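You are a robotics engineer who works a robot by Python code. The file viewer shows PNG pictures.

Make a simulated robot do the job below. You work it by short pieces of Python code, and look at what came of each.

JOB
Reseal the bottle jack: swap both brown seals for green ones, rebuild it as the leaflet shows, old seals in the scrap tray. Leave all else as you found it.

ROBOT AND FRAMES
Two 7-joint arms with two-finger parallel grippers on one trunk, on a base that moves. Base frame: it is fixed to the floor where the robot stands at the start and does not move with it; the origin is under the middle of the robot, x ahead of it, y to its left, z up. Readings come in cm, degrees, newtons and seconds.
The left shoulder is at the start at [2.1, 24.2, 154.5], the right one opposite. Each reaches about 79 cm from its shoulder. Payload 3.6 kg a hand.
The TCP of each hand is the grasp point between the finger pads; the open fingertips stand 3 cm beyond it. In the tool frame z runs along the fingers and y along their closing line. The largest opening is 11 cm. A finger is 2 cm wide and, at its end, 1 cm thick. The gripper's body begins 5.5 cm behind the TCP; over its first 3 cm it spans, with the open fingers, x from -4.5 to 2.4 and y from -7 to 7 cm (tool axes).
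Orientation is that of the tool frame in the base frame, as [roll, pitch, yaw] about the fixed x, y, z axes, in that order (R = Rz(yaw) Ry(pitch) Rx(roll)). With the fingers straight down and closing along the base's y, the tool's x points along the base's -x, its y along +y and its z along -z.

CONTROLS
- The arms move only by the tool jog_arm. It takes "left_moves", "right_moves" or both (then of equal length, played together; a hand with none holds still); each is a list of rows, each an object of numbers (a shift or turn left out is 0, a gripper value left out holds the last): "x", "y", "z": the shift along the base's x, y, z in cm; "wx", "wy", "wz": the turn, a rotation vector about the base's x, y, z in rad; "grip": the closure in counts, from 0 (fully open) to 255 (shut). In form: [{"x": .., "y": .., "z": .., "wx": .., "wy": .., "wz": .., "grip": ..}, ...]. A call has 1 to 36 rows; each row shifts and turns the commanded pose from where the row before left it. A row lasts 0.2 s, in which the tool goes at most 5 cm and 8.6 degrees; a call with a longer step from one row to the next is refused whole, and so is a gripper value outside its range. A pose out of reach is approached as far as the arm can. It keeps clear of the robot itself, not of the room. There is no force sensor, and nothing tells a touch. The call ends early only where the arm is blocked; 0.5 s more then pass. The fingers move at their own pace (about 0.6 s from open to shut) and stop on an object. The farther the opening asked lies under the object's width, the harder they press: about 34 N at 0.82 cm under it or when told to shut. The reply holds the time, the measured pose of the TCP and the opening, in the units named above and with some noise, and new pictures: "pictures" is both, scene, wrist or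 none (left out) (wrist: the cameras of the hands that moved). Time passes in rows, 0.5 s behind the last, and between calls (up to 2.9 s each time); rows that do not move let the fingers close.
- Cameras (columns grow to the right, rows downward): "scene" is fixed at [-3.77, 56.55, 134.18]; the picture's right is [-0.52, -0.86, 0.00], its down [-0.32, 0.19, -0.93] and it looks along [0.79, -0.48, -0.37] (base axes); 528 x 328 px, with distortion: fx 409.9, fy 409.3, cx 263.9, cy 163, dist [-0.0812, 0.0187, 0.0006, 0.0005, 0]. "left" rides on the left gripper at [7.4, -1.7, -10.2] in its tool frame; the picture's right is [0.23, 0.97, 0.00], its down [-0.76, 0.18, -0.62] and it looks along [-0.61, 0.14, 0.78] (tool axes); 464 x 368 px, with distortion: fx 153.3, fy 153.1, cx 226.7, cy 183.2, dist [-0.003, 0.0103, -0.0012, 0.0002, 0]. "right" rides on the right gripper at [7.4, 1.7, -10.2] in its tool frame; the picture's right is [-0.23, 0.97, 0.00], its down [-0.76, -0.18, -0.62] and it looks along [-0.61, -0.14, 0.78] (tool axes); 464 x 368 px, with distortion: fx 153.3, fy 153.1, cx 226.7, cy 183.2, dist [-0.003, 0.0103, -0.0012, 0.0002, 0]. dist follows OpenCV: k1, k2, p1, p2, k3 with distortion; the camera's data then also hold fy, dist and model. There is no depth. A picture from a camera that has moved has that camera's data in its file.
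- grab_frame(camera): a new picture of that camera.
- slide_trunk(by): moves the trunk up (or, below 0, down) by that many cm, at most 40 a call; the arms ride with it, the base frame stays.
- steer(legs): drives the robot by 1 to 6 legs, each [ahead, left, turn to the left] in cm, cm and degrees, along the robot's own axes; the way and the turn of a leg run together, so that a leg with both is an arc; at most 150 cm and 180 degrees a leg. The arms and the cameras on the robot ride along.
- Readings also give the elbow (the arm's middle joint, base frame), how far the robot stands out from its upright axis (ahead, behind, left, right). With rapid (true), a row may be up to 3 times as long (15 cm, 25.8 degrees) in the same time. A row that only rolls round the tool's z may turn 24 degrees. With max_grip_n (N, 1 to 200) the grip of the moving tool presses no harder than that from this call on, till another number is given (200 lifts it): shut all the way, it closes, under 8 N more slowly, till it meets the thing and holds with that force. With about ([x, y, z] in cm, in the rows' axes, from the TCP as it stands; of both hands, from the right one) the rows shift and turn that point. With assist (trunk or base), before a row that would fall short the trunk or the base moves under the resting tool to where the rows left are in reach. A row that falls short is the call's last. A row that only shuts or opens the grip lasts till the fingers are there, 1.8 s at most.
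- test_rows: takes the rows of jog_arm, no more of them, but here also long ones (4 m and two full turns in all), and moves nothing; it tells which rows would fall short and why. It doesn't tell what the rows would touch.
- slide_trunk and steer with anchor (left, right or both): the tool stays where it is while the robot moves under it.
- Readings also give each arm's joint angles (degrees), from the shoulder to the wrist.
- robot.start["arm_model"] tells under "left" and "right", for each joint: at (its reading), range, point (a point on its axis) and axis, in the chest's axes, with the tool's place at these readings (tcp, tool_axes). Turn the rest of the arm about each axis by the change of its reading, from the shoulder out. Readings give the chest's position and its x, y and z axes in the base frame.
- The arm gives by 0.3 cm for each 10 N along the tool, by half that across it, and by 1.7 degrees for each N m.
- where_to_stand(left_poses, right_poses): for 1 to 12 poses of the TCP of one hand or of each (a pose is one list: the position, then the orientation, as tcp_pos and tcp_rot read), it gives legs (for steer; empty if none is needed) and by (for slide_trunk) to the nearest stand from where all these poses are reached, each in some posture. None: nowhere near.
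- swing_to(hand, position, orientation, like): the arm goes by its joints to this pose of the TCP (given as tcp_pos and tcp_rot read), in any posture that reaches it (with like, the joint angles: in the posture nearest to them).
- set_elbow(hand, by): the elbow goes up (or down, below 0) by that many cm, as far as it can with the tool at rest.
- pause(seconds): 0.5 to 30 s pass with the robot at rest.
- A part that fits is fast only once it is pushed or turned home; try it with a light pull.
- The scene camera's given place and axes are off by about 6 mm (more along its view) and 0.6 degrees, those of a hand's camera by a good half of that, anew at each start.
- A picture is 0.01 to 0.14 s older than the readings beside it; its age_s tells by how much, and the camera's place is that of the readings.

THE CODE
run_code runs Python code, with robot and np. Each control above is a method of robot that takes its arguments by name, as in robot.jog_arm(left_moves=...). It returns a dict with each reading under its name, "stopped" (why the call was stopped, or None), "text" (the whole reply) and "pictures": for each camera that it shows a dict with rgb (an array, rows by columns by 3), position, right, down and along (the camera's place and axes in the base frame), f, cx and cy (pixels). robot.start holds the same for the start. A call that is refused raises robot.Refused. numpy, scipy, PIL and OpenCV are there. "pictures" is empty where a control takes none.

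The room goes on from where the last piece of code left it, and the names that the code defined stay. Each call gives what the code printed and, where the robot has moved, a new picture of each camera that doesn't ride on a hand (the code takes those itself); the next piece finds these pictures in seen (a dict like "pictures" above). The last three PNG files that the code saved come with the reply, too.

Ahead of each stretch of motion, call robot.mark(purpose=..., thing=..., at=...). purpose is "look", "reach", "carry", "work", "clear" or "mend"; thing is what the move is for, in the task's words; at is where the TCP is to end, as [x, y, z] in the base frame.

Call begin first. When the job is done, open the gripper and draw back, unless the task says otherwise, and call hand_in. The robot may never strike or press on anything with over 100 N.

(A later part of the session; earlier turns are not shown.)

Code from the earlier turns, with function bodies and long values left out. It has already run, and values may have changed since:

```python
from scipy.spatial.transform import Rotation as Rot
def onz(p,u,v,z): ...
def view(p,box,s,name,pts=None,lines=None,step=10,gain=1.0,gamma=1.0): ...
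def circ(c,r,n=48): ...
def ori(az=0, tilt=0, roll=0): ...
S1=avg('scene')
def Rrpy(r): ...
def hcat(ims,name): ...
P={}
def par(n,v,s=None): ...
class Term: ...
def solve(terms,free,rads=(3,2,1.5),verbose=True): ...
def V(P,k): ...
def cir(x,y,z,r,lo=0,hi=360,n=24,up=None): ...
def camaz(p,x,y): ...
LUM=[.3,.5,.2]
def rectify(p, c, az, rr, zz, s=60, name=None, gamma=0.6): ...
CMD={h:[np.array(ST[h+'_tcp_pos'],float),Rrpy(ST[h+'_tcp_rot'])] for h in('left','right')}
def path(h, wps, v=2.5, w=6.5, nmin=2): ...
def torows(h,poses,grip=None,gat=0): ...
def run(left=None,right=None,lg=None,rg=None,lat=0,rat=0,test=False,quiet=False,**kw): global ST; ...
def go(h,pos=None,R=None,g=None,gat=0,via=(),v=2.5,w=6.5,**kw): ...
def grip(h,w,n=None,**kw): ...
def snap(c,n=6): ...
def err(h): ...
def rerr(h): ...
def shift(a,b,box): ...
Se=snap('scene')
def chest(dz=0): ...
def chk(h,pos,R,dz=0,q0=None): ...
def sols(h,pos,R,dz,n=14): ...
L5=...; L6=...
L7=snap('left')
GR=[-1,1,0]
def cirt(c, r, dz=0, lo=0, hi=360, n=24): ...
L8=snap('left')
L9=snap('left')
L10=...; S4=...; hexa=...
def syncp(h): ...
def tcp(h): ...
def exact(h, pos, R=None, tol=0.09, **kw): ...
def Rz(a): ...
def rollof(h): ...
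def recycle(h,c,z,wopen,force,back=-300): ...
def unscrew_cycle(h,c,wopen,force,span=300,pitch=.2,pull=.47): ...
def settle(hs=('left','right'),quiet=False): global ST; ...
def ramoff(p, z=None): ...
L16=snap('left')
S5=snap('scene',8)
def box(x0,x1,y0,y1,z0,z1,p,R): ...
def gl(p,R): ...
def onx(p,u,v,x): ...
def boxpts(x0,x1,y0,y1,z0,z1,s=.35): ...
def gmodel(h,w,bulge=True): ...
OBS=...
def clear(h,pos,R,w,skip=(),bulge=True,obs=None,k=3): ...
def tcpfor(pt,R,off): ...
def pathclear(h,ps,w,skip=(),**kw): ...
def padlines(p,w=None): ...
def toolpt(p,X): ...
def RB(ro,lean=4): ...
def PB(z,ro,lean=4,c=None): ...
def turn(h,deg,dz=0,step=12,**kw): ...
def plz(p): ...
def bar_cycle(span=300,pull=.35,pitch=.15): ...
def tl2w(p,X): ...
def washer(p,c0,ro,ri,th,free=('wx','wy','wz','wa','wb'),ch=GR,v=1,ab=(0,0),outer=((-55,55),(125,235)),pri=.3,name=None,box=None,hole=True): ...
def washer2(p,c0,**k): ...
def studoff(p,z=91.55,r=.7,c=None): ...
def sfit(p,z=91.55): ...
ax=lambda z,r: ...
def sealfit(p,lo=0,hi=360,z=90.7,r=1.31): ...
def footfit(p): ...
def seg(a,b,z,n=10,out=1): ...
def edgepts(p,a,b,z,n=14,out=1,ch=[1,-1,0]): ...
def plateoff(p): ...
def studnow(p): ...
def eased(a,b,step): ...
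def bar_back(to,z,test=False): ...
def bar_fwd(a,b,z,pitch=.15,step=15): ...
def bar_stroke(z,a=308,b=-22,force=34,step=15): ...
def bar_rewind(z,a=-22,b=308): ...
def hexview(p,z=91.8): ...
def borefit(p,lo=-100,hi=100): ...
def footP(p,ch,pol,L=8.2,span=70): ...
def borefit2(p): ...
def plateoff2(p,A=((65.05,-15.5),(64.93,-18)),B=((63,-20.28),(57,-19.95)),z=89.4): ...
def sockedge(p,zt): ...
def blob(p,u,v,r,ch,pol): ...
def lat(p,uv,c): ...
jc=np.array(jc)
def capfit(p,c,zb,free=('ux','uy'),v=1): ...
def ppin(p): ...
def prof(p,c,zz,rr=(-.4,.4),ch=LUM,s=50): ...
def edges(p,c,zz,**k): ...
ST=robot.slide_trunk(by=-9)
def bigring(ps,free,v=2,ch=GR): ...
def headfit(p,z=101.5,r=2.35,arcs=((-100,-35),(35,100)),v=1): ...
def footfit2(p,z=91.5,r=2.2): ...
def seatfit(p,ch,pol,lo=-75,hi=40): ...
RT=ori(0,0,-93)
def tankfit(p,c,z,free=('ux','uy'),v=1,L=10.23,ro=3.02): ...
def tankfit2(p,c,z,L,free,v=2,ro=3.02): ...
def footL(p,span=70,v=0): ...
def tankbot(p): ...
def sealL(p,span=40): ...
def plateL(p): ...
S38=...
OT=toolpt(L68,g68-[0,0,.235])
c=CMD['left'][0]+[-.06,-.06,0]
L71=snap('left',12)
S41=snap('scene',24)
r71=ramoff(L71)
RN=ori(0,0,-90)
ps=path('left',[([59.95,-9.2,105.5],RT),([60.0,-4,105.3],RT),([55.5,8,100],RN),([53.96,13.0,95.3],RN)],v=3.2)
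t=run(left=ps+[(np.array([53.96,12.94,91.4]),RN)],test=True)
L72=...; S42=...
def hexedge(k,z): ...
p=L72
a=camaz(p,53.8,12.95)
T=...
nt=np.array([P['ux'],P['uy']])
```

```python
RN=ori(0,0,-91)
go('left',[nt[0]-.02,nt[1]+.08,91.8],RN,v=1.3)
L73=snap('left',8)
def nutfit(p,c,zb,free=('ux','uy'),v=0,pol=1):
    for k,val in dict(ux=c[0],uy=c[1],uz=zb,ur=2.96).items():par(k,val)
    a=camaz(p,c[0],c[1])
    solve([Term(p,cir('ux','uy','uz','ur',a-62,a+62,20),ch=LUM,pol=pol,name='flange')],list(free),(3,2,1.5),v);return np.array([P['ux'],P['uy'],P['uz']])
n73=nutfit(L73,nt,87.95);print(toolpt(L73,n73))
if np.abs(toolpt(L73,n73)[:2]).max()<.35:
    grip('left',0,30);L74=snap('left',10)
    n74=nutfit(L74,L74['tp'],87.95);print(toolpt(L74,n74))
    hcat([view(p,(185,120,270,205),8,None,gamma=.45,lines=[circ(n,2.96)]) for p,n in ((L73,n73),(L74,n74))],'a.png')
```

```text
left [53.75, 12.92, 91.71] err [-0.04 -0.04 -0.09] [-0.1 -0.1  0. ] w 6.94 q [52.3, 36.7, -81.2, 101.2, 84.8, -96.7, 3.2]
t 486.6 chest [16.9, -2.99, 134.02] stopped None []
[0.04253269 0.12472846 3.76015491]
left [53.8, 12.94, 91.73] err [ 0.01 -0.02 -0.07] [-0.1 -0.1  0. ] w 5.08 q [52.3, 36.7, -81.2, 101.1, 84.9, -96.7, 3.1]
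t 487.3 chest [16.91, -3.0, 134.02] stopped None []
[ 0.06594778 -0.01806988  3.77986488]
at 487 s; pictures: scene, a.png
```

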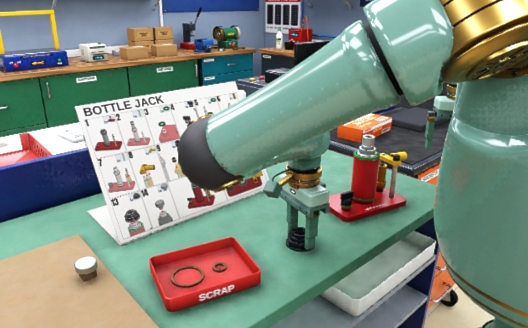

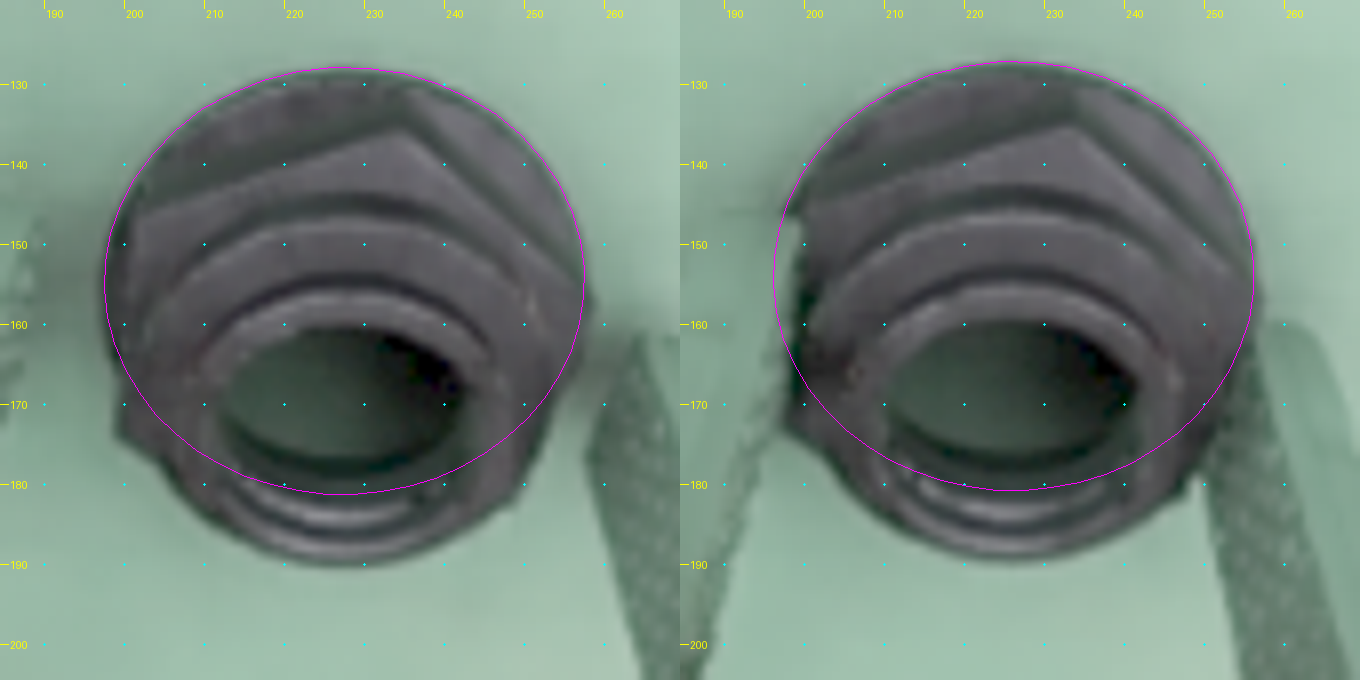

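```python
OBS.pop('nut',None)
ON=np.array([.06,-.01,3.78])
RA=ori(0,0,85)
ps=path('left',[([54.3,11.5,98],ori(0,0,-60)),([56.5,3,109],ori(0,0,10)),([59.3,-7.5,111.6],ori(0,0,65)),([59.87,-9.8,111.3],RA)],v=2.6,w=8.3)
print(len(ps))
t=run(left=ps,test=True)
t2=robot.test_rows(left_moves=torows('left',ps[::2]+[ps[-1],(np.array([59.87,-9.8,106]),RA)]+[(np.array([59.87,-9.8,105.5]),ori(0,0,r)) for r in range(65,-246,-22)],None,0))['text'];print(t2)
if 'every row' in t:
    robot.mark(purpose='carry',thing='top nut',at=[59.87,-9.83,106.0])
    run(left=ps);settle(('left',))
    L75=snap('left',12);S43=snap('scene',24)
    n75=tl2w(L75,ON)
    view(L75,(170,80,290,205),7,'a.png',gamma=.6,lines=[circ(n75,2.96),circ([*jc,101.35],2.95),circ([*jc,105.62],1.39)])
    hcat([rectify(p,jc,camaz(S1,*jc),(-4.5,4.5),(98,112),60,gamma=.8) for p in (S43,)],'b.png')
```

```text
24
24 rows: every row is in reach
every row is in reach
left [59.88, -9.82, 111.16] err [ 0.01 -0.02 -0.14] [ 0.1 -0.  -0.1] w 5.08 q [113.2, -10.2, -126.6, 74.0, 144.8, -71.4, 172.7]
t 492.6 chest [16.92, -3.0, 134.01] stopped None []
left [59.86, -9.82, 111.16] err [-0.01 -0.02 -0.14] [-0.  -0.  -0.3] w 5.08 q [113.2, -10.1, -126.5, 74.0, 144.6, -71.4, 172.7]
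t 493.1 chest [16.92, -3.0, 134.01] stopped None []
at 493 s; pictures: scene, a.png, b.png
```

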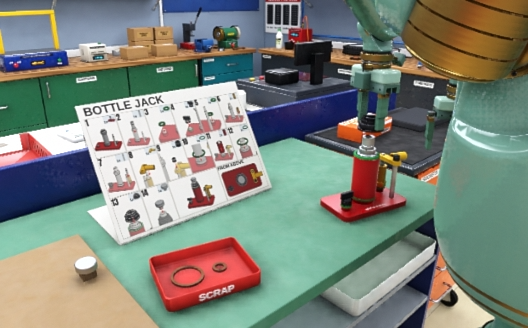

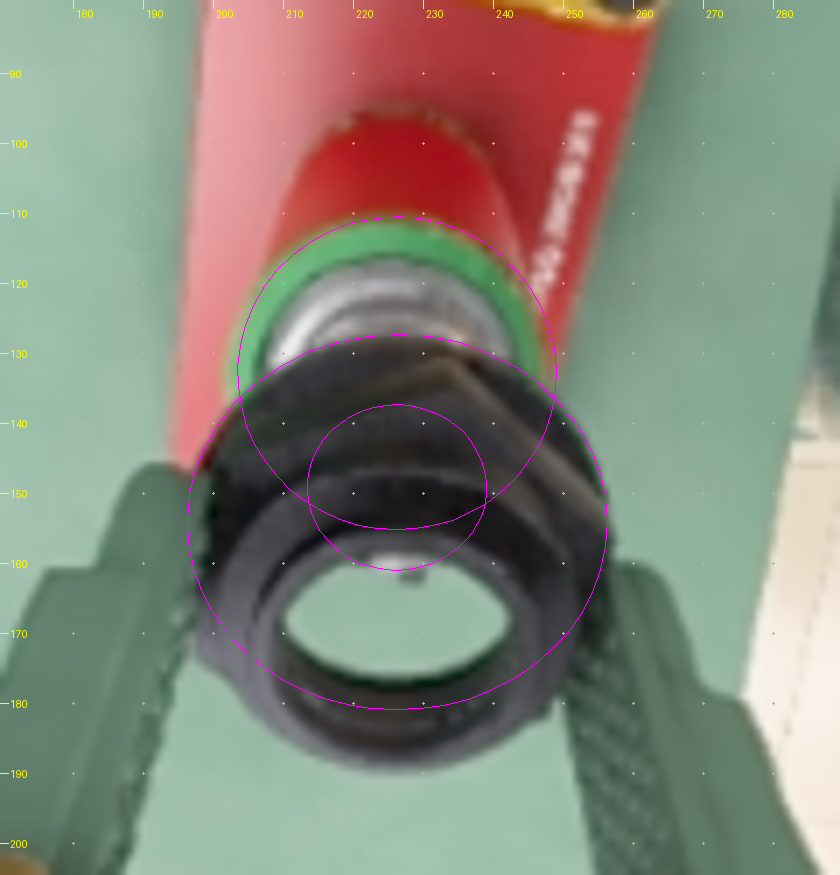

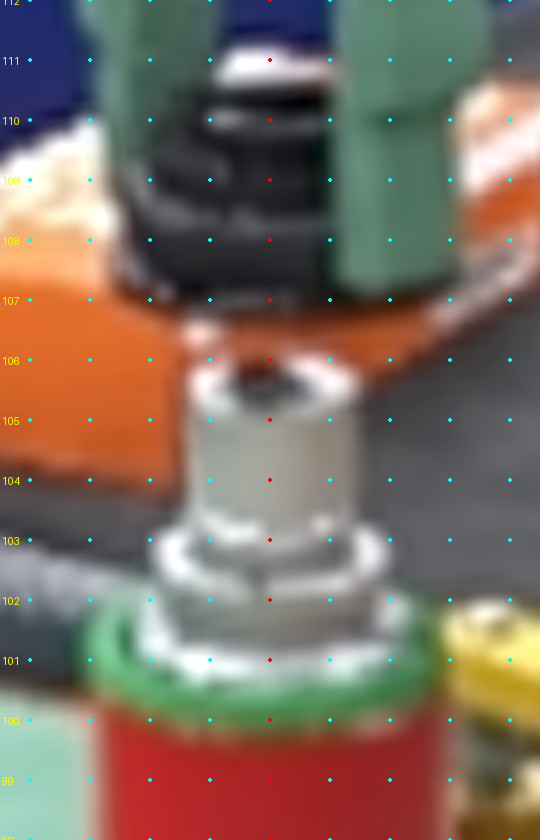

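```python
def topseal(p,span=80,z=101.35):
    par('ux',jc[0]);par('uy',jc[1]);par('uz',z);a=camaz(p,*jc)
    solve([Term(p,cir('ux','uy','uz',2.95,a-span,a+span,16),ch=GR,pol=-1),Term(p,cir('ux','uy','uz',2.44,a-span+5,a+span-5,16),ch=GR,pol=1)],['ux','uy'],(3,2,1.5),0);return np.array([P['ux'],P['uy']])
ts=topseal(L75,75);print(ts,n75,nutfit(L75,n75,n75[2]))
print('seal vs ram in L71',topseal(L71),ramoff(L71),'L16',topseal(L16),ramoff(L16))
d=ts-n75[:2];print(d)
c=CMD['left'][0]+np.r_[d,0]
go('left',[c[0],c[1],108.3],RA,v=.9);settle(('left',))
L76=snap('left',12);S44=snap('scene',24)
n76=tl2w(L76,ON);ts=topseal(L76,50);print(ts,n76)
view(L76,(180,100,280,200),9,'a.png',gamma=.6,lines=[circ(n76,2.96),circ([*ts,101.35],2.95),circ([*ts,105.62],1.39)])
hcat([rectify(p,jc,camaz(S1,*jc),(-4.5,4.5),(98,110),60,gamma=.8) for p in (S44,)],'b.png')
```

```text
[60.0155316 -9.7431473] [ 59.86441501  -9.88066719 107.38      ] [ 59.88260585  -9.85944927 107.38      ]
seal vs ram in L71 [59.87489964 -9.74686607] [59.84522987 -9.7735606 ] L16 [59.88382542 -9.88210465] [59.86993894 -9.91785039]
[0.15111659 0.13751988]
left [59.93, -9.91, 108.22] err [-0.09 -0.25 -0.08] [-0.   0.  -0.3] w 5.08 q [109.5, -11.1, -128.2, 72.5, 141.7, -68.9, 172.2]
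t 494.6 chest [16.92, -3.01, 134.01] stopped None []
left [59.93, -9.9, 108.25] err [-0.09 -0.24 -0.05] [-0.   0.  -0.3] w 5.08 q [109.5, -11.1, -128.1, 72.5, 141.7, -68.9, 172.2]
t 495.1 chest [16.92, -3.01, 134.01] stopped None []
[59.9445755  -9.82212939] [ 59.93441501  -9.96066719 104.47      ]
at 495 s; pictures: scene, a.png, b.png
```

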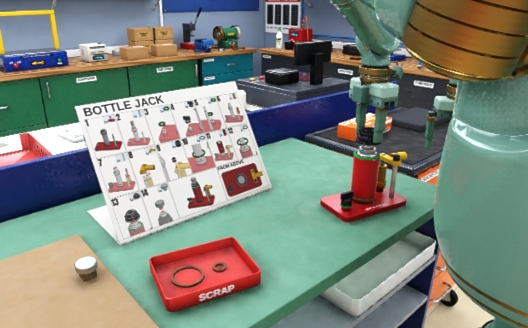

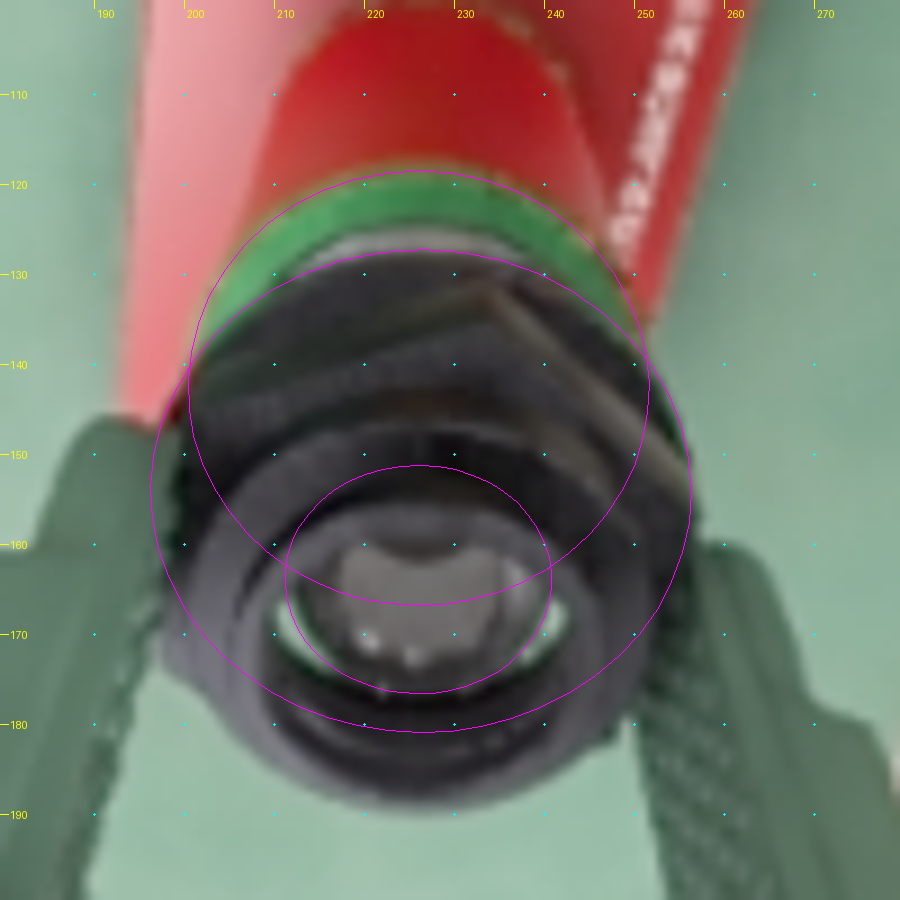

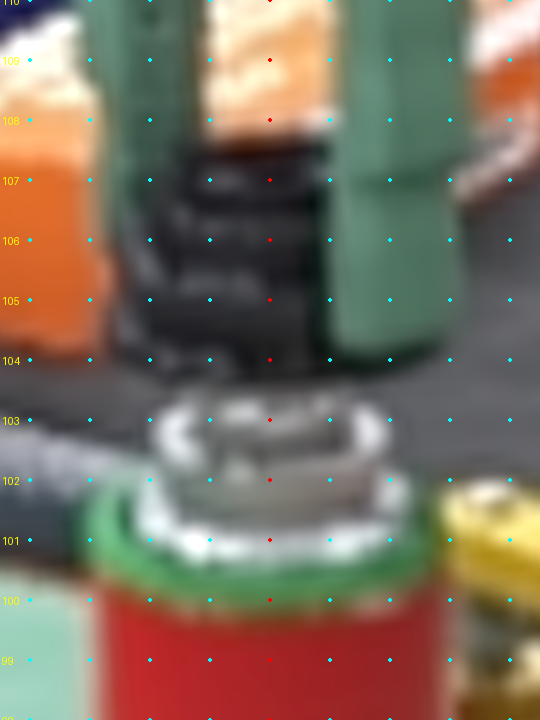

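```python
robot.mark(purpose='work',thing='top nut',at=[59.9,-9.83,105.2])
c=CMD['left'][0]+[-.01,.1,0]
go('left',[c[0],c[1],106.8],RA,via=[([c[0],c[1],108.0],RA)],v=.35)
L77=snap('left',8)
if tcp('left')[2]<107.0:
    go('left',[c[0],c[1],105.8],RA,v=.3)
L78=snap('left',12);S45=snap('scene',24)
print(ramoff(L78),tl2w(L78,ON))
hcat([view(p,(185,115,270,205),8,None,gamma=.6,lines=[circ(tl2w(p,ON),2.96)]) for p in (L77,L78)],'a.png')
hcat([rectify(p,jc,camaz(S1,*jc),(-4.5,4.5),(98,110),60,gamma=.8) for p in (S45,)],'b.png')
```

```text
left [59.95, -9.61, 106.75] err [-0.06 -0.05 -0.05] [-0.  -0.  -0.3] w 5.08 q [107.8, -11.2, -129.0, 72.2, 140.1, -67.4, 172.0]
t 496.5 chest [16.92, -3.0, 134.01] stopped None []
left [59.81, -9.76, 105.93] err [-0.2  -0.2   0.13] [-0.  -0.  -0.3] w 5.08 q [106.7, -11.5, -129.5, 71.7, 139.2, -66.7, 171.9]
t 497.7 chest [16.9, -3.03, 134.01] stopped None []
[59.83091156 -9.82000008] [ 59.81441501  -9.82066719 102.15      ]
at 498 s; pictures: scene, a.png, b.png
```

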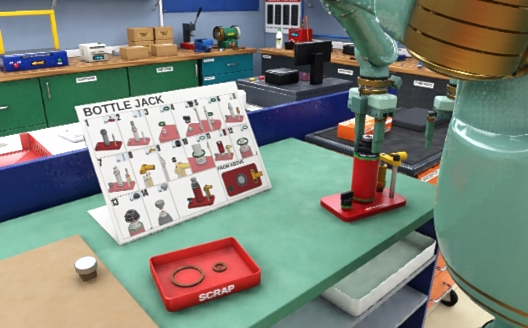

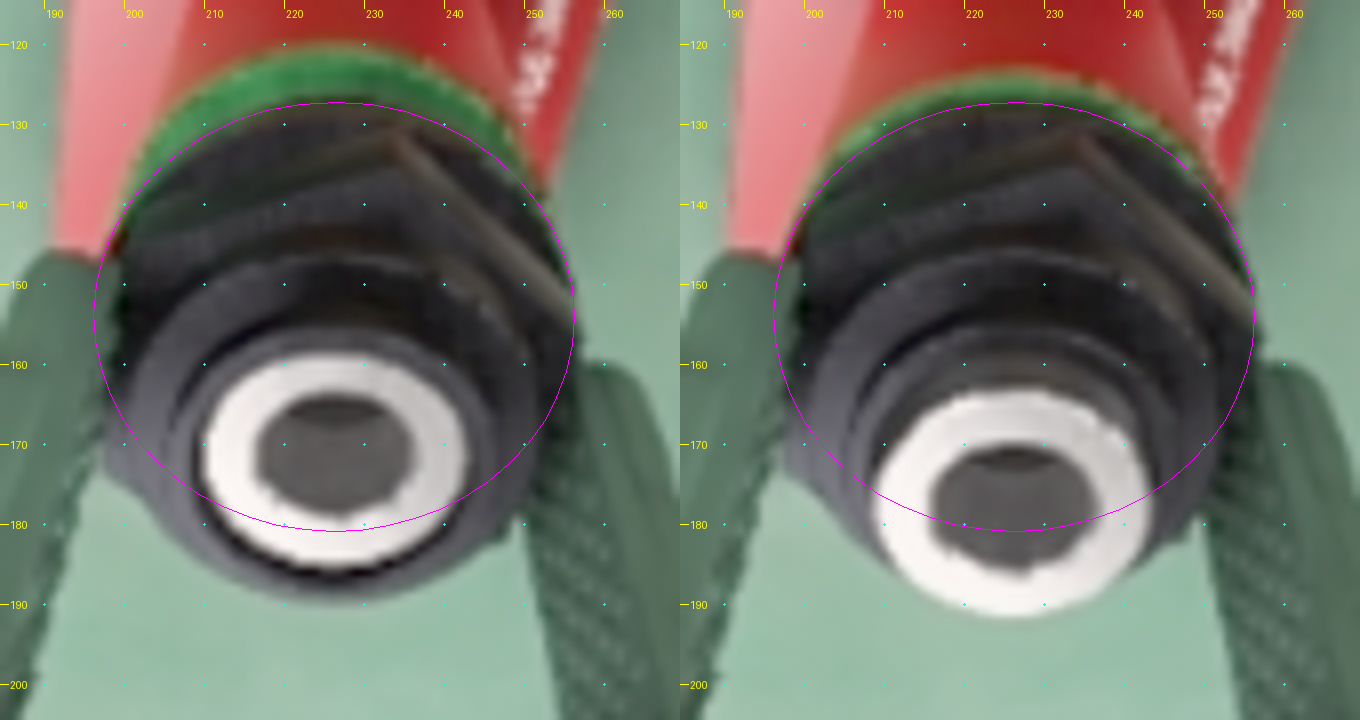

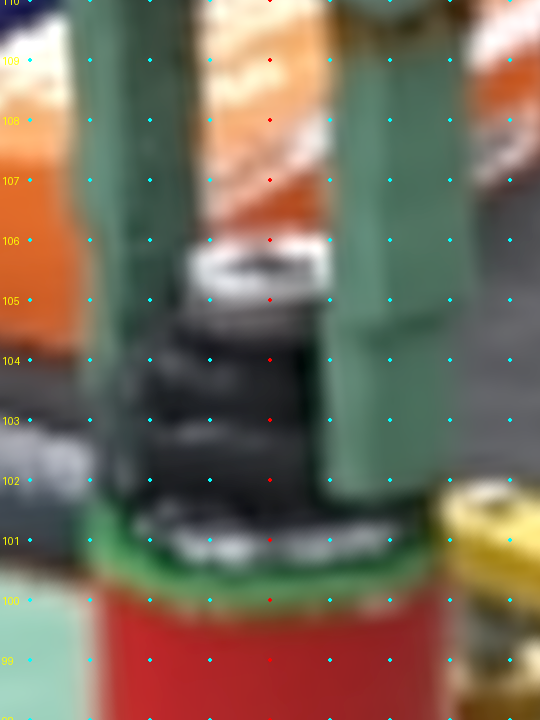

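```python
NC=np.array([59.89,-9.78])
def nut_rows(a,b,z,c0=None,pitch=.2,step=15):
    out=[]
    for t in eased(a,b,step):
        c=NC if c0 is None else c0+(NC-c0)*min(1,3*t)
        out.append((np.array([*c,z-pitch*(a-b)*t/360]),ori(0,0,a+t*(b-a))))
    return out
ps=nut_rows(85,-245,105.65,CMD['left'][0][:2].copy())
t=run(left=ps,test=True)
if 'every row' in t:
    run(left=ps);z1=tcp('left')[2];ntot=330
    L79=snap('left',8)
    go('left',[*NC,z1+.45],None,v=.5)
    L80=snap('left',8);S46=snap('scene',24)
    hcat([view(p,(185,115,270,205),8,None,gamma=.6) for p in (L79,L80)],'a.png')
    hcat([rectify(p,jc,camaz(S1,*jc),(-4.5,4.5),(98,110),60,gamma=.8) for p in (S46,)],'b.png')
```

```text
23 rows: every row is in reach
left [59.74, -9.73, 105.81] err [-0.15  0.05  0.34] [ 0.2 -0.   0.4] w 5.08 q [74.5, -2.7, -81.7, 71.3, 107.2, -113.3, -135.1]
t 502.8 chest [16.78, -3.08, 133.97] stopped None []
left [59.74, -9.74, 105.82] err [-0.15  0.04 -0.44] [ 0.4 -0.1  0.2] w 5.08 q [74.6, -2.6, -81.8, 71.5, 107.3, -113.4, -135.0]
t 503.6 chest [16.87, -2.99, 133.82] stopped None []
at 504 s; pictures: scene, a.png, b.png
```

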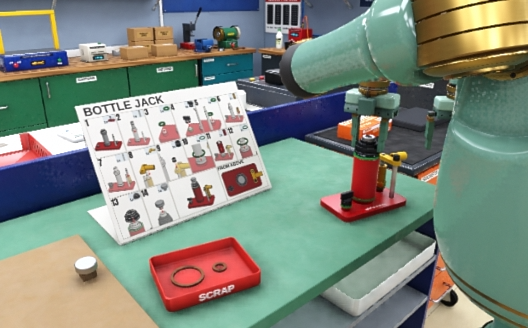

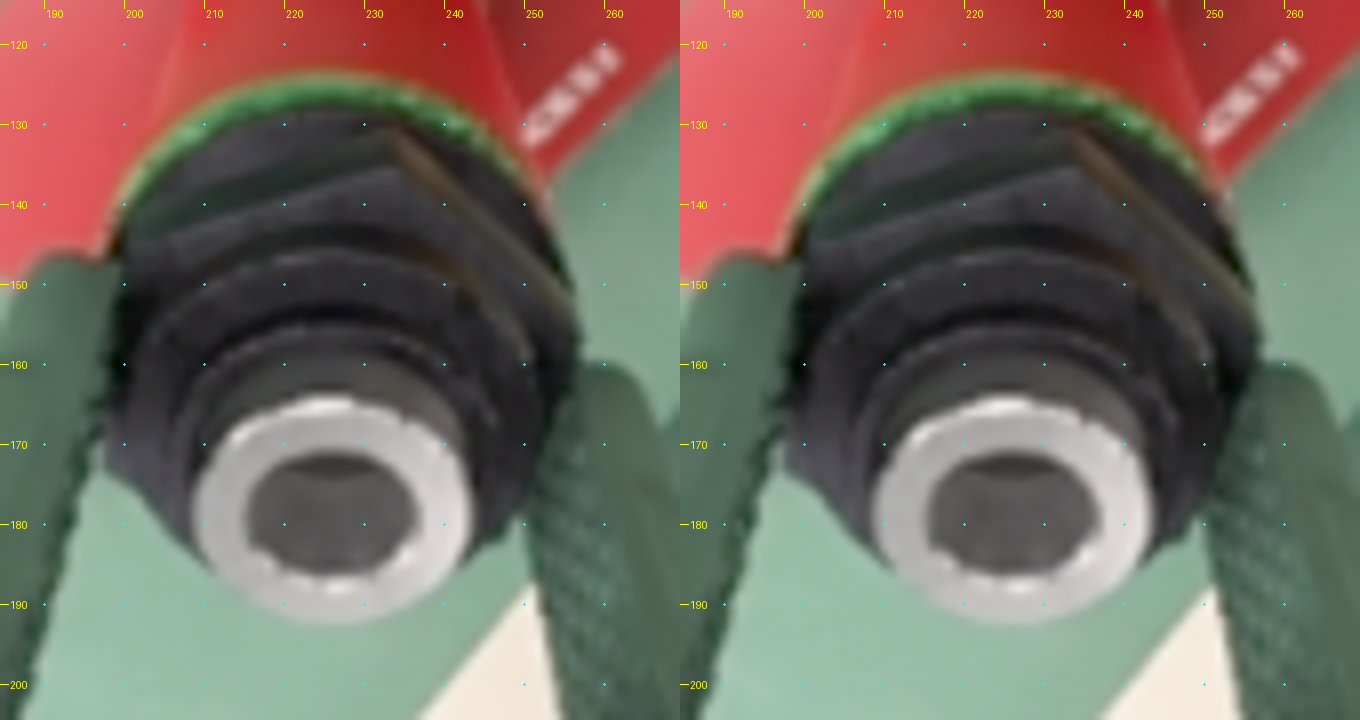

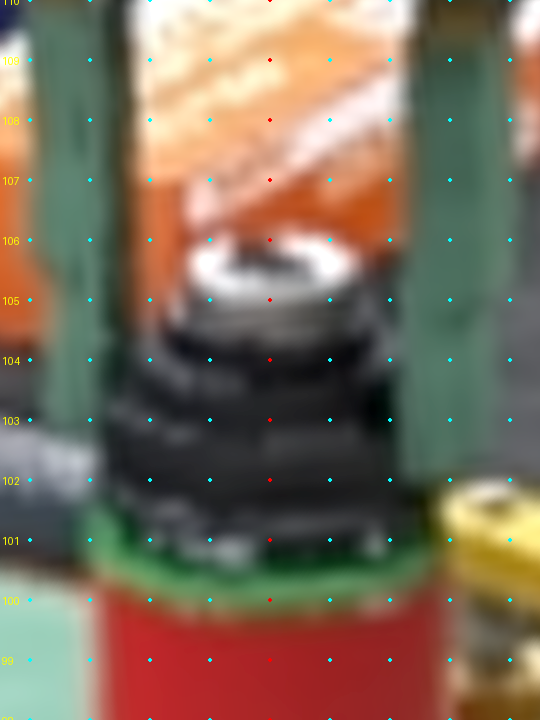

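```python
NC=np.array([59.84,-9.78])
def nut_cycle(z,a=-245,b=55,end=-245,step=15):
    global ntot
    run(left=[(np.array([*NC,z]),ori(0,0,a))]*2,lg=6.7,quiet=True)
    run(left=[(np.array([*NC,z]),ori(0,0,a+t*(b-a))) for t in eased(a,b,22)],quiet=True)
    grip('left',0,30,quiet=True);z0=tcp('left')[2];w0=ST['left_grip_width']
    run(left=nut_rows(b,end,z-.05,step=step));ntot+=b-end
    print('z0',z0,'w0',w0,'tot',ntot)
    return snap('left',5)
NP=[]
for k in range(3):
    NP.append(nut_cycle(105.8-.167*k))
    e=np.degrees(Rot.from_matrix(Rrpy(ST['left_tcp_rot'])@CMD['left'][1].T).as_rotvec())[2]
    if abs(e)>1.2 or abs(ST['left_grip_width']-5.08)>.15: print('check');break
hcat([view(p,(185,115,270,205),6,None,gamma=.6) for p in NP],'a.png')
S47=snap('scene',24)
hcat([rectify(p,jc,camaz(S1,*jc),(-4.5,4.5),(98,108),70,gamma=.8) for p in (S47,Se)],'b.png')
```

```text
left [59.76, -9.84, 105.55] err [-0.08 -0.06 -0.03] [ 0.  -0.1  0. ] w 5.06 q [74.3, -2.8, -81.9, 71.2, 106.7, -112.8, -135.7]
t 513.0 chest [16.79, -3.02, 133.86] stopped None []
z0 105.71 w0 5.08 tot 630
left [59.95, -9.86, 105.28] err [ 0.11 -0.08 -0.14] [-0.   0.   0.2] w 5.09 q [73.4, -2.8, -81.5, 70.7, 105.6, -112.6, -136.2]
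t 522.9 chest [16.9, -3.06, 134.18] stopped None []
z0 105.44 w0 5.09 tot 930
left [59.73, -9.81, 105.19] err [-0.11 -0.03 -0.06] [-0.1 -0.  -0.1] w 5.06 q [73.7, -2.6, -82.0, 71.2, 105.7, -111.9, -136.3]
t 532.5 chest [16.89, -2.96, 134.07] stopped None []
z0 105.33 w0 5.06 tot 1230
at 532 s; pictures: scene, a.png, b.png
```

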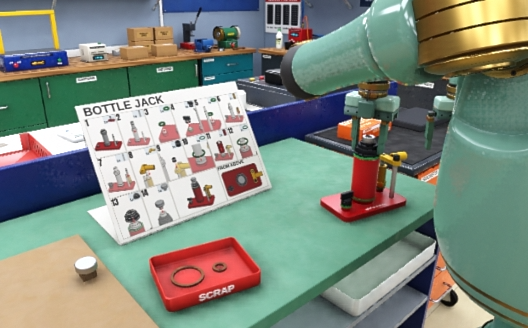

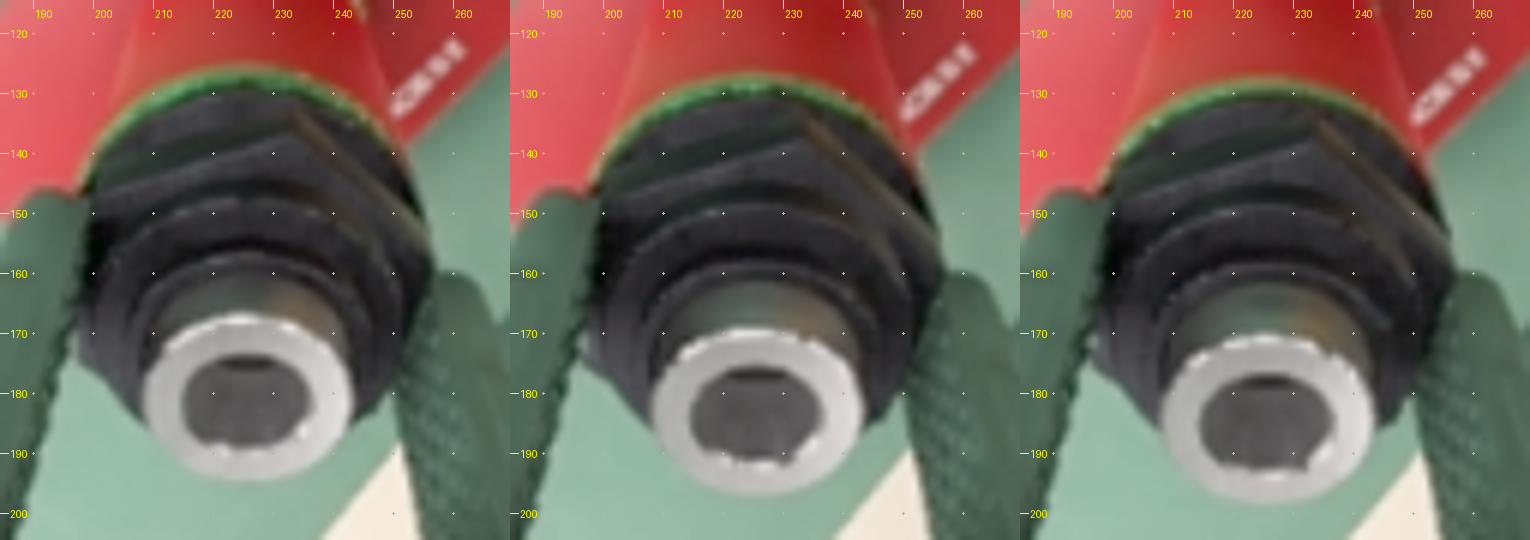

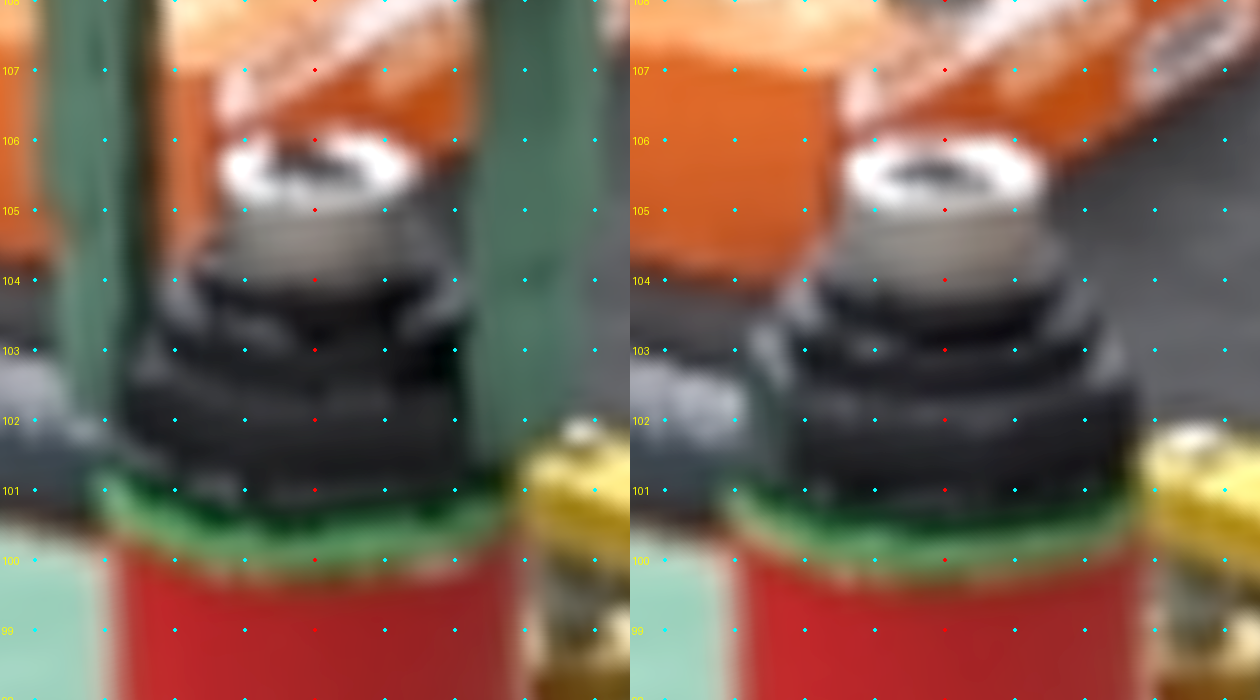

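```python
def terr(): return np.degrees(Rot.from_matrix(Rrpy(ST['left_tcp_rot'])@CMD['left'][1].T).as_rotvec())[2]
Sb0=snap('scene',8)
nut_cycle(105.3,end=-135);ro=-135
print(terr())
while terr()<1.0 and ST['left_grip_width']<5.25 and ro>-250:
    z=CMD['left'][0][2]
    run(left=[(np.array([*NC,z-.003]),ori(0,0,ro-6)),(np.array([*NC,z-.006]),ori(0,0,ro-12))],quiet=True);ro-=12;ntot+=12
    print(ntot,ro,round(terr(),2),ST['left_grip_width'],tcp('left'))
L81=snap('left',8);S48=snap('scene',24)
print(shift(Sb0,S48,(318,188,362,222)))
view(L81,(170,100,290,215),7,'a.png',gamma=.6)
hcat([rectify(p,jc,camaz(S1,*jc),(-4.5,4.5),(98,108),70,gamma=.8) for p in (S48,Se)],'b.png')
```

```text
left [59.93, -9.83, 105.0] err [ 0.09 -0.05 -0.14] [-0.1  0.1  0.1] w 5.09 q [81.1, -2.4, -93.1, 70.6, 111.3, -100.8, -29.9]
t 541.2 chest [16.88, -3.0, 134.16] stopped None []
z0 105.21 w0 5.09 tot 1420
0.09999997461520922
1432 -147 0.1 5.09 [ 59.93  -9.84 104.99]
1444 -159 0.7 5.08 [ 59.92  -9.84 104.98]
1456 -171 1.3 5.07 [ 59.92  -9.85 104.98]
(array([-0.07, -0.02], dtype=float32), 0.999)
at 543 s; pictures: scene, a.png, b.png
```

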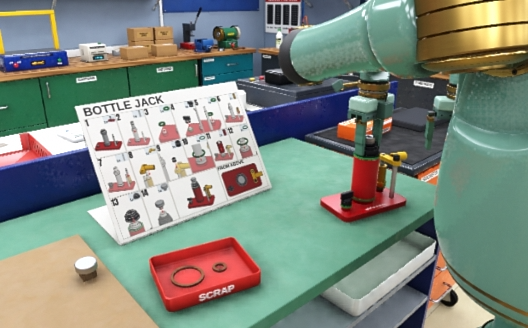

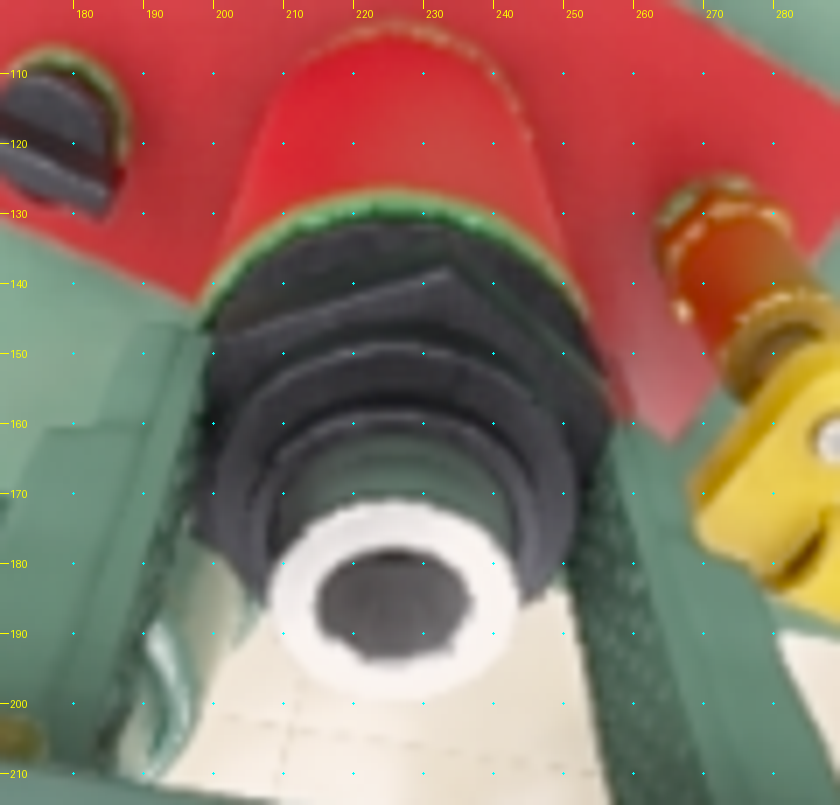

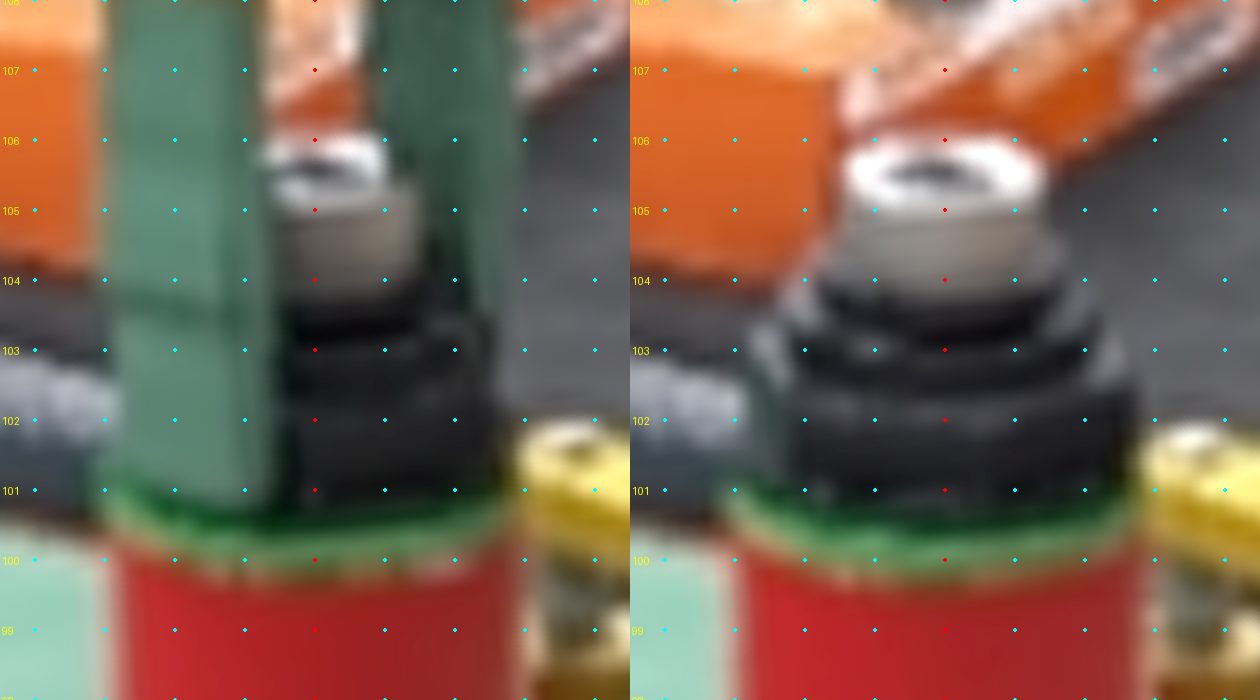

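```python
z=CMD['left'][0][2]
run(left=[(np.array([*NC,z]),ori(0,0,ro-4)),(np.array([*NC,z]),ori(0,0,ro-8))]);ro-=8;ntot+=8
print(ntot,ro,round(terr(),2),ST['left_grip_width'],tcp('left'))
L82=snap('left',8);S49=snap('scene',24)
print(shift(Sb0,S49,(318,188,362,222)))
hcat([view(p,(185,115,270,205),8,None,gamma=.6) for p in (L81,L82)],'a.png')
for n in ('S48','S49','S47','Se','S4'): print(n,edges(globals()[n],jc,(103,104.6),rr=(.1,.7)))
```

```text
left [59.87, -9.89, 105.11] err [ 0.03 -0.11 -0.02] [ 0.  -0.1  2.3] w 5.15 q [77.8, -2.5, -88.5, 70.7, 108.5, -105.5, -69.9]
t 544.2 chest [16.81, -3.05, 134.1] stopped None []
1464 -179 2.3 5.15 [ 59.87  -9.89 105.11]
(array([-0.04,  0.02], dtype=float32), 0.999)
S48 [103.088, 103.781]
S49 [103.083, 103.785]
S47 [103.103, 103.891]
Se [103.063, 103.778]
S4 [103.066, 103.727]
at 544 s; pictures: scene, a.png
```

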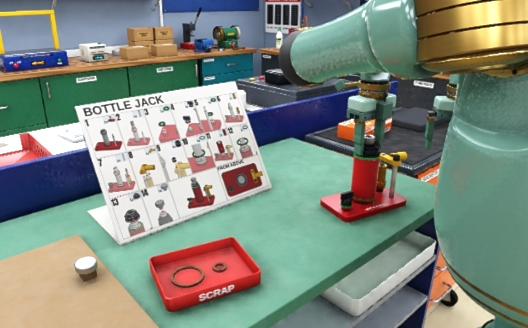

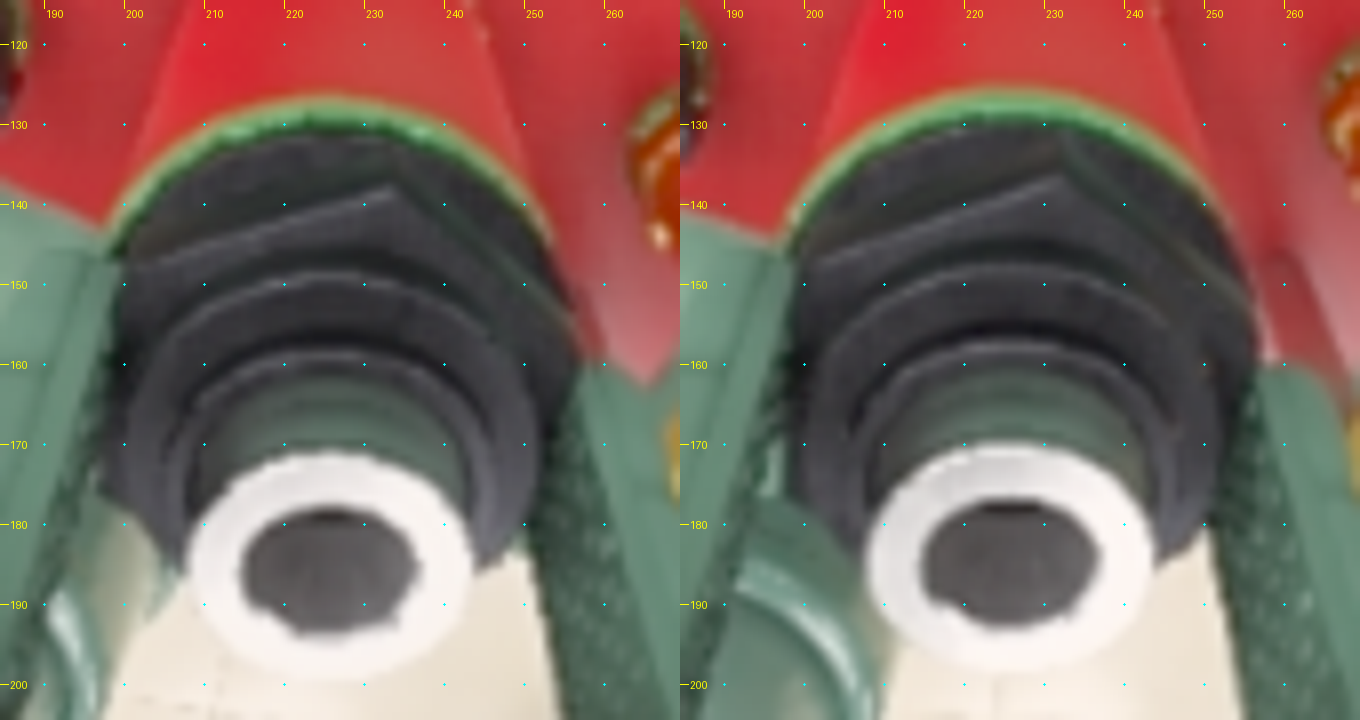

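```python
for n in ('L4','L5','L6','L7','L8','L9','L10','L11'): p=globals()[n];print(n,p['tp'],np.degrees(np.arctan2(-p['tR'][1,0],-p['tR'][0,0])).round(1),p['tR'][2,2].round(3))
print('leaflet',onz(S49,120,245,88),onz(S49,272,190,88),onz(S49,88,211,88))
OBS['nutH']=(jc[0],jc[1],2.96,101.3,104.3)
RZ=ori(0,0,-85)
sv=list(CMD['left']);CMD['left']=[np.array([*NC,105.1]),ori(0,0,-177)]
ps=path('left',[([59.85,-9.75,109.8],ori(0,0,-177)),([60.5,8,109],ori(0,0,-150)),([62.5,42,101],ori(0,0,-95)),([63.05,53.07,96.3],RZ)],v=4,w=8);CMD['left']=sv
print(len(ps),pathclear('left',ps,6.6))
run(left=[(np.array([*NC,105.1]),ori(0,0,-177))]+ps+[(np.array([63.05,53.07,92.9]),RZ)],test=True)
hcat([view(p,(180,115,275,210),4,None,gamma=.7) for p in (L5,L6,L7,L8)],'a.png')
hcat([view(p,(180,115,275,210),5,None,gamma=.7) for p in (L9,L10)],'b.png')
```

```text
L4 [ 60.    -9.81 112.33] -30.2 -1.0
L5 [ 60.25  48.09 117.97] 10.2 -1.0
L6 [60.05 48.19 98.12] 10.2 -1.0
L7 [63.05 53.09 97.62] 9.6 -1.0
L8 [63.32 53.   93.1 ] 9.6 -1.0
L9 [63.02 52.98 97.88] 9.7 -1.0
L10 [ 60.18 -10.03 108.89] -153.6 -1.0
L11 [ 59.79  -9.81 105.39] -153.1 -1.0
leaflet [71.27330331 45.33224868 88.        ] [77.83888711  4.69074367 88.        ] [89.89187342 48.68296023 88.        ]
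20 [((0.28, 'fing', 'nutH'), 0), ((1.02, 'fing', 'ram'), 2), ((1.63, 'fing', 'ram'), 3)]
22 rows: every row is in reach
at 544 s; pictures: scene, a.png, b.png
```

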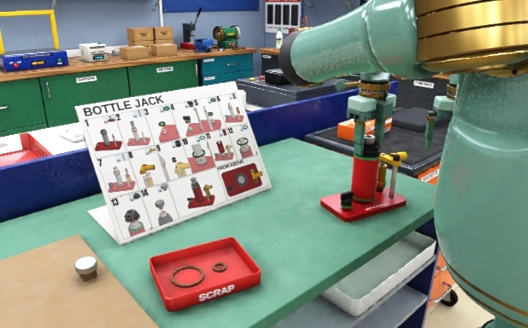

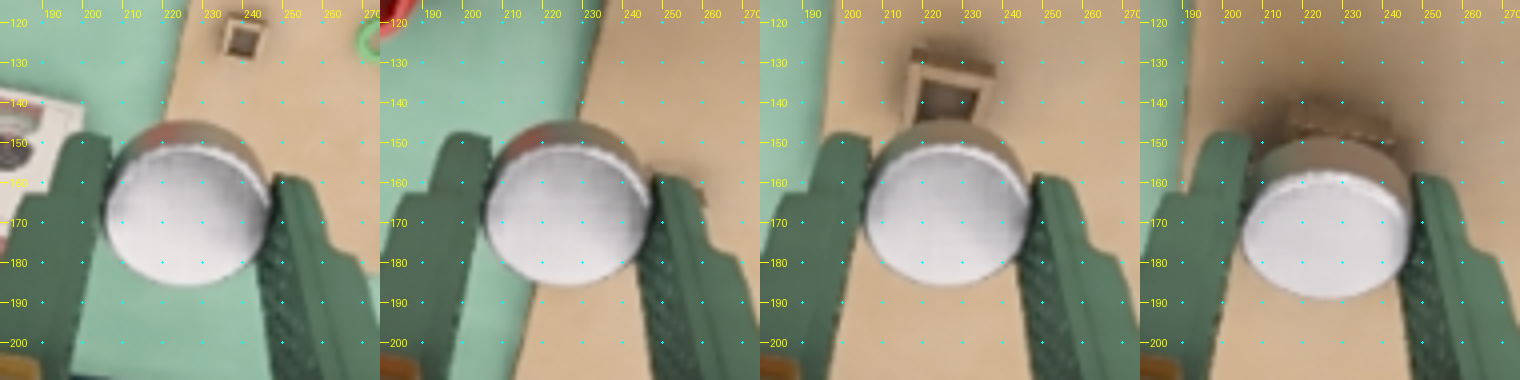

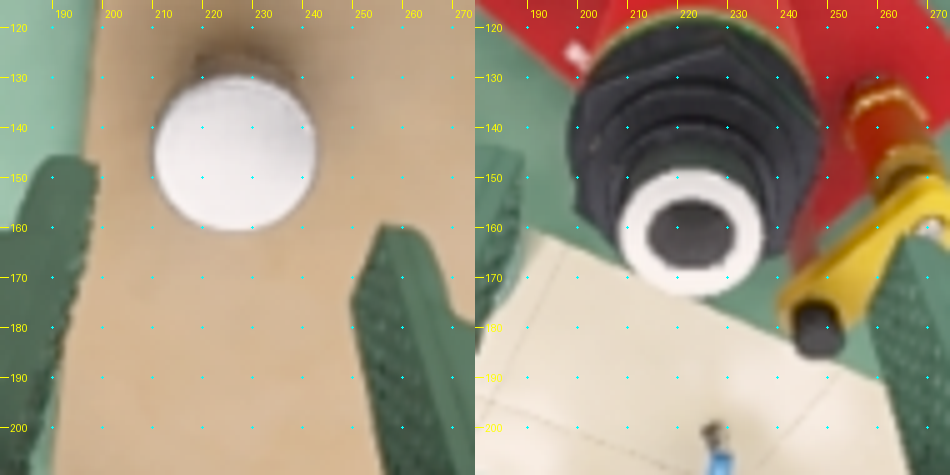

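```python
robot.mark(purpose='reach',thing='saddle',at=[63.05,53.07,93.0])
run(left=[(np.array([*NC,105.15]),ori(0,0,-177))]*2,lg=6.6,quiet=True)
run(left=ps,lg=5.3,lat=8);settle(('left',))
L83=snap('left',12);S50=snap('scene',24)
def sadfit(p,c,z,free=('ux','uy'),v=1,r=1.865):
    for k,val in dict(ux=c[0],uy=c[1],uz=z,ur=r).items():par(k,val)
    solve([Term(p,cir('ux','uy','uz','ur'),ch=[0,0,1],pol=-1)],list(free),(3,2,1.5),v);return np.array([P['ux'],P['uy'],P['uz']])
sd=sadfit(L83,[63.05,53.07],91.45,('ux','uy','uz'));sd0=sadfit(L83,[63.05,53.07],91.45,('ux','uy','ur'));sadfit(L9,[63.05,53.07],91.45,('ux','uy','ur'))
view(L83,(180,105,275,200),9,'a.png',gamma=.8,lines=[circ(sd0,P['ur'])])
hcat([rectify(p,jc,camaz(S1,*jc),(-5,8),(87,108),40,gamma=.8) for p in (S50,Se)],'b.png')
```

```text
left [62.77, 52.79, 96.0] err [-0.28 -0.28 -0.3 ] [ 0.1  0.2 -0.1] w 5.31 q [66.9, 56.0, -84.4, 46.9, 113.6, -81.4, -71.5]
t 549.5 chest [16.79, -2.96, 134.05] stopped None []
left [62.78, 52.77, 96.0] err [-0.27 -0.3  -0.3 ] [ 0.2  0.2 -0.1] w 5.31 q [66.9, 56.0, -84.5, 47.0, 113.5, -81.4, -71.4]
t 550.0 chest [16.79, -2.96, 134.04] stopped None []
ux=62.97(0.02), uy=52.64(0.04), uz=91.15(0.09)
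ux=62.92(0.02), uy=52.79(0.02), ur=1.83(0.01)
ux=63.01(0.02), uy=53.03(0.02), ur=1.83(0.01)
at 550 s; pictures: scene, a.png, b.png
```

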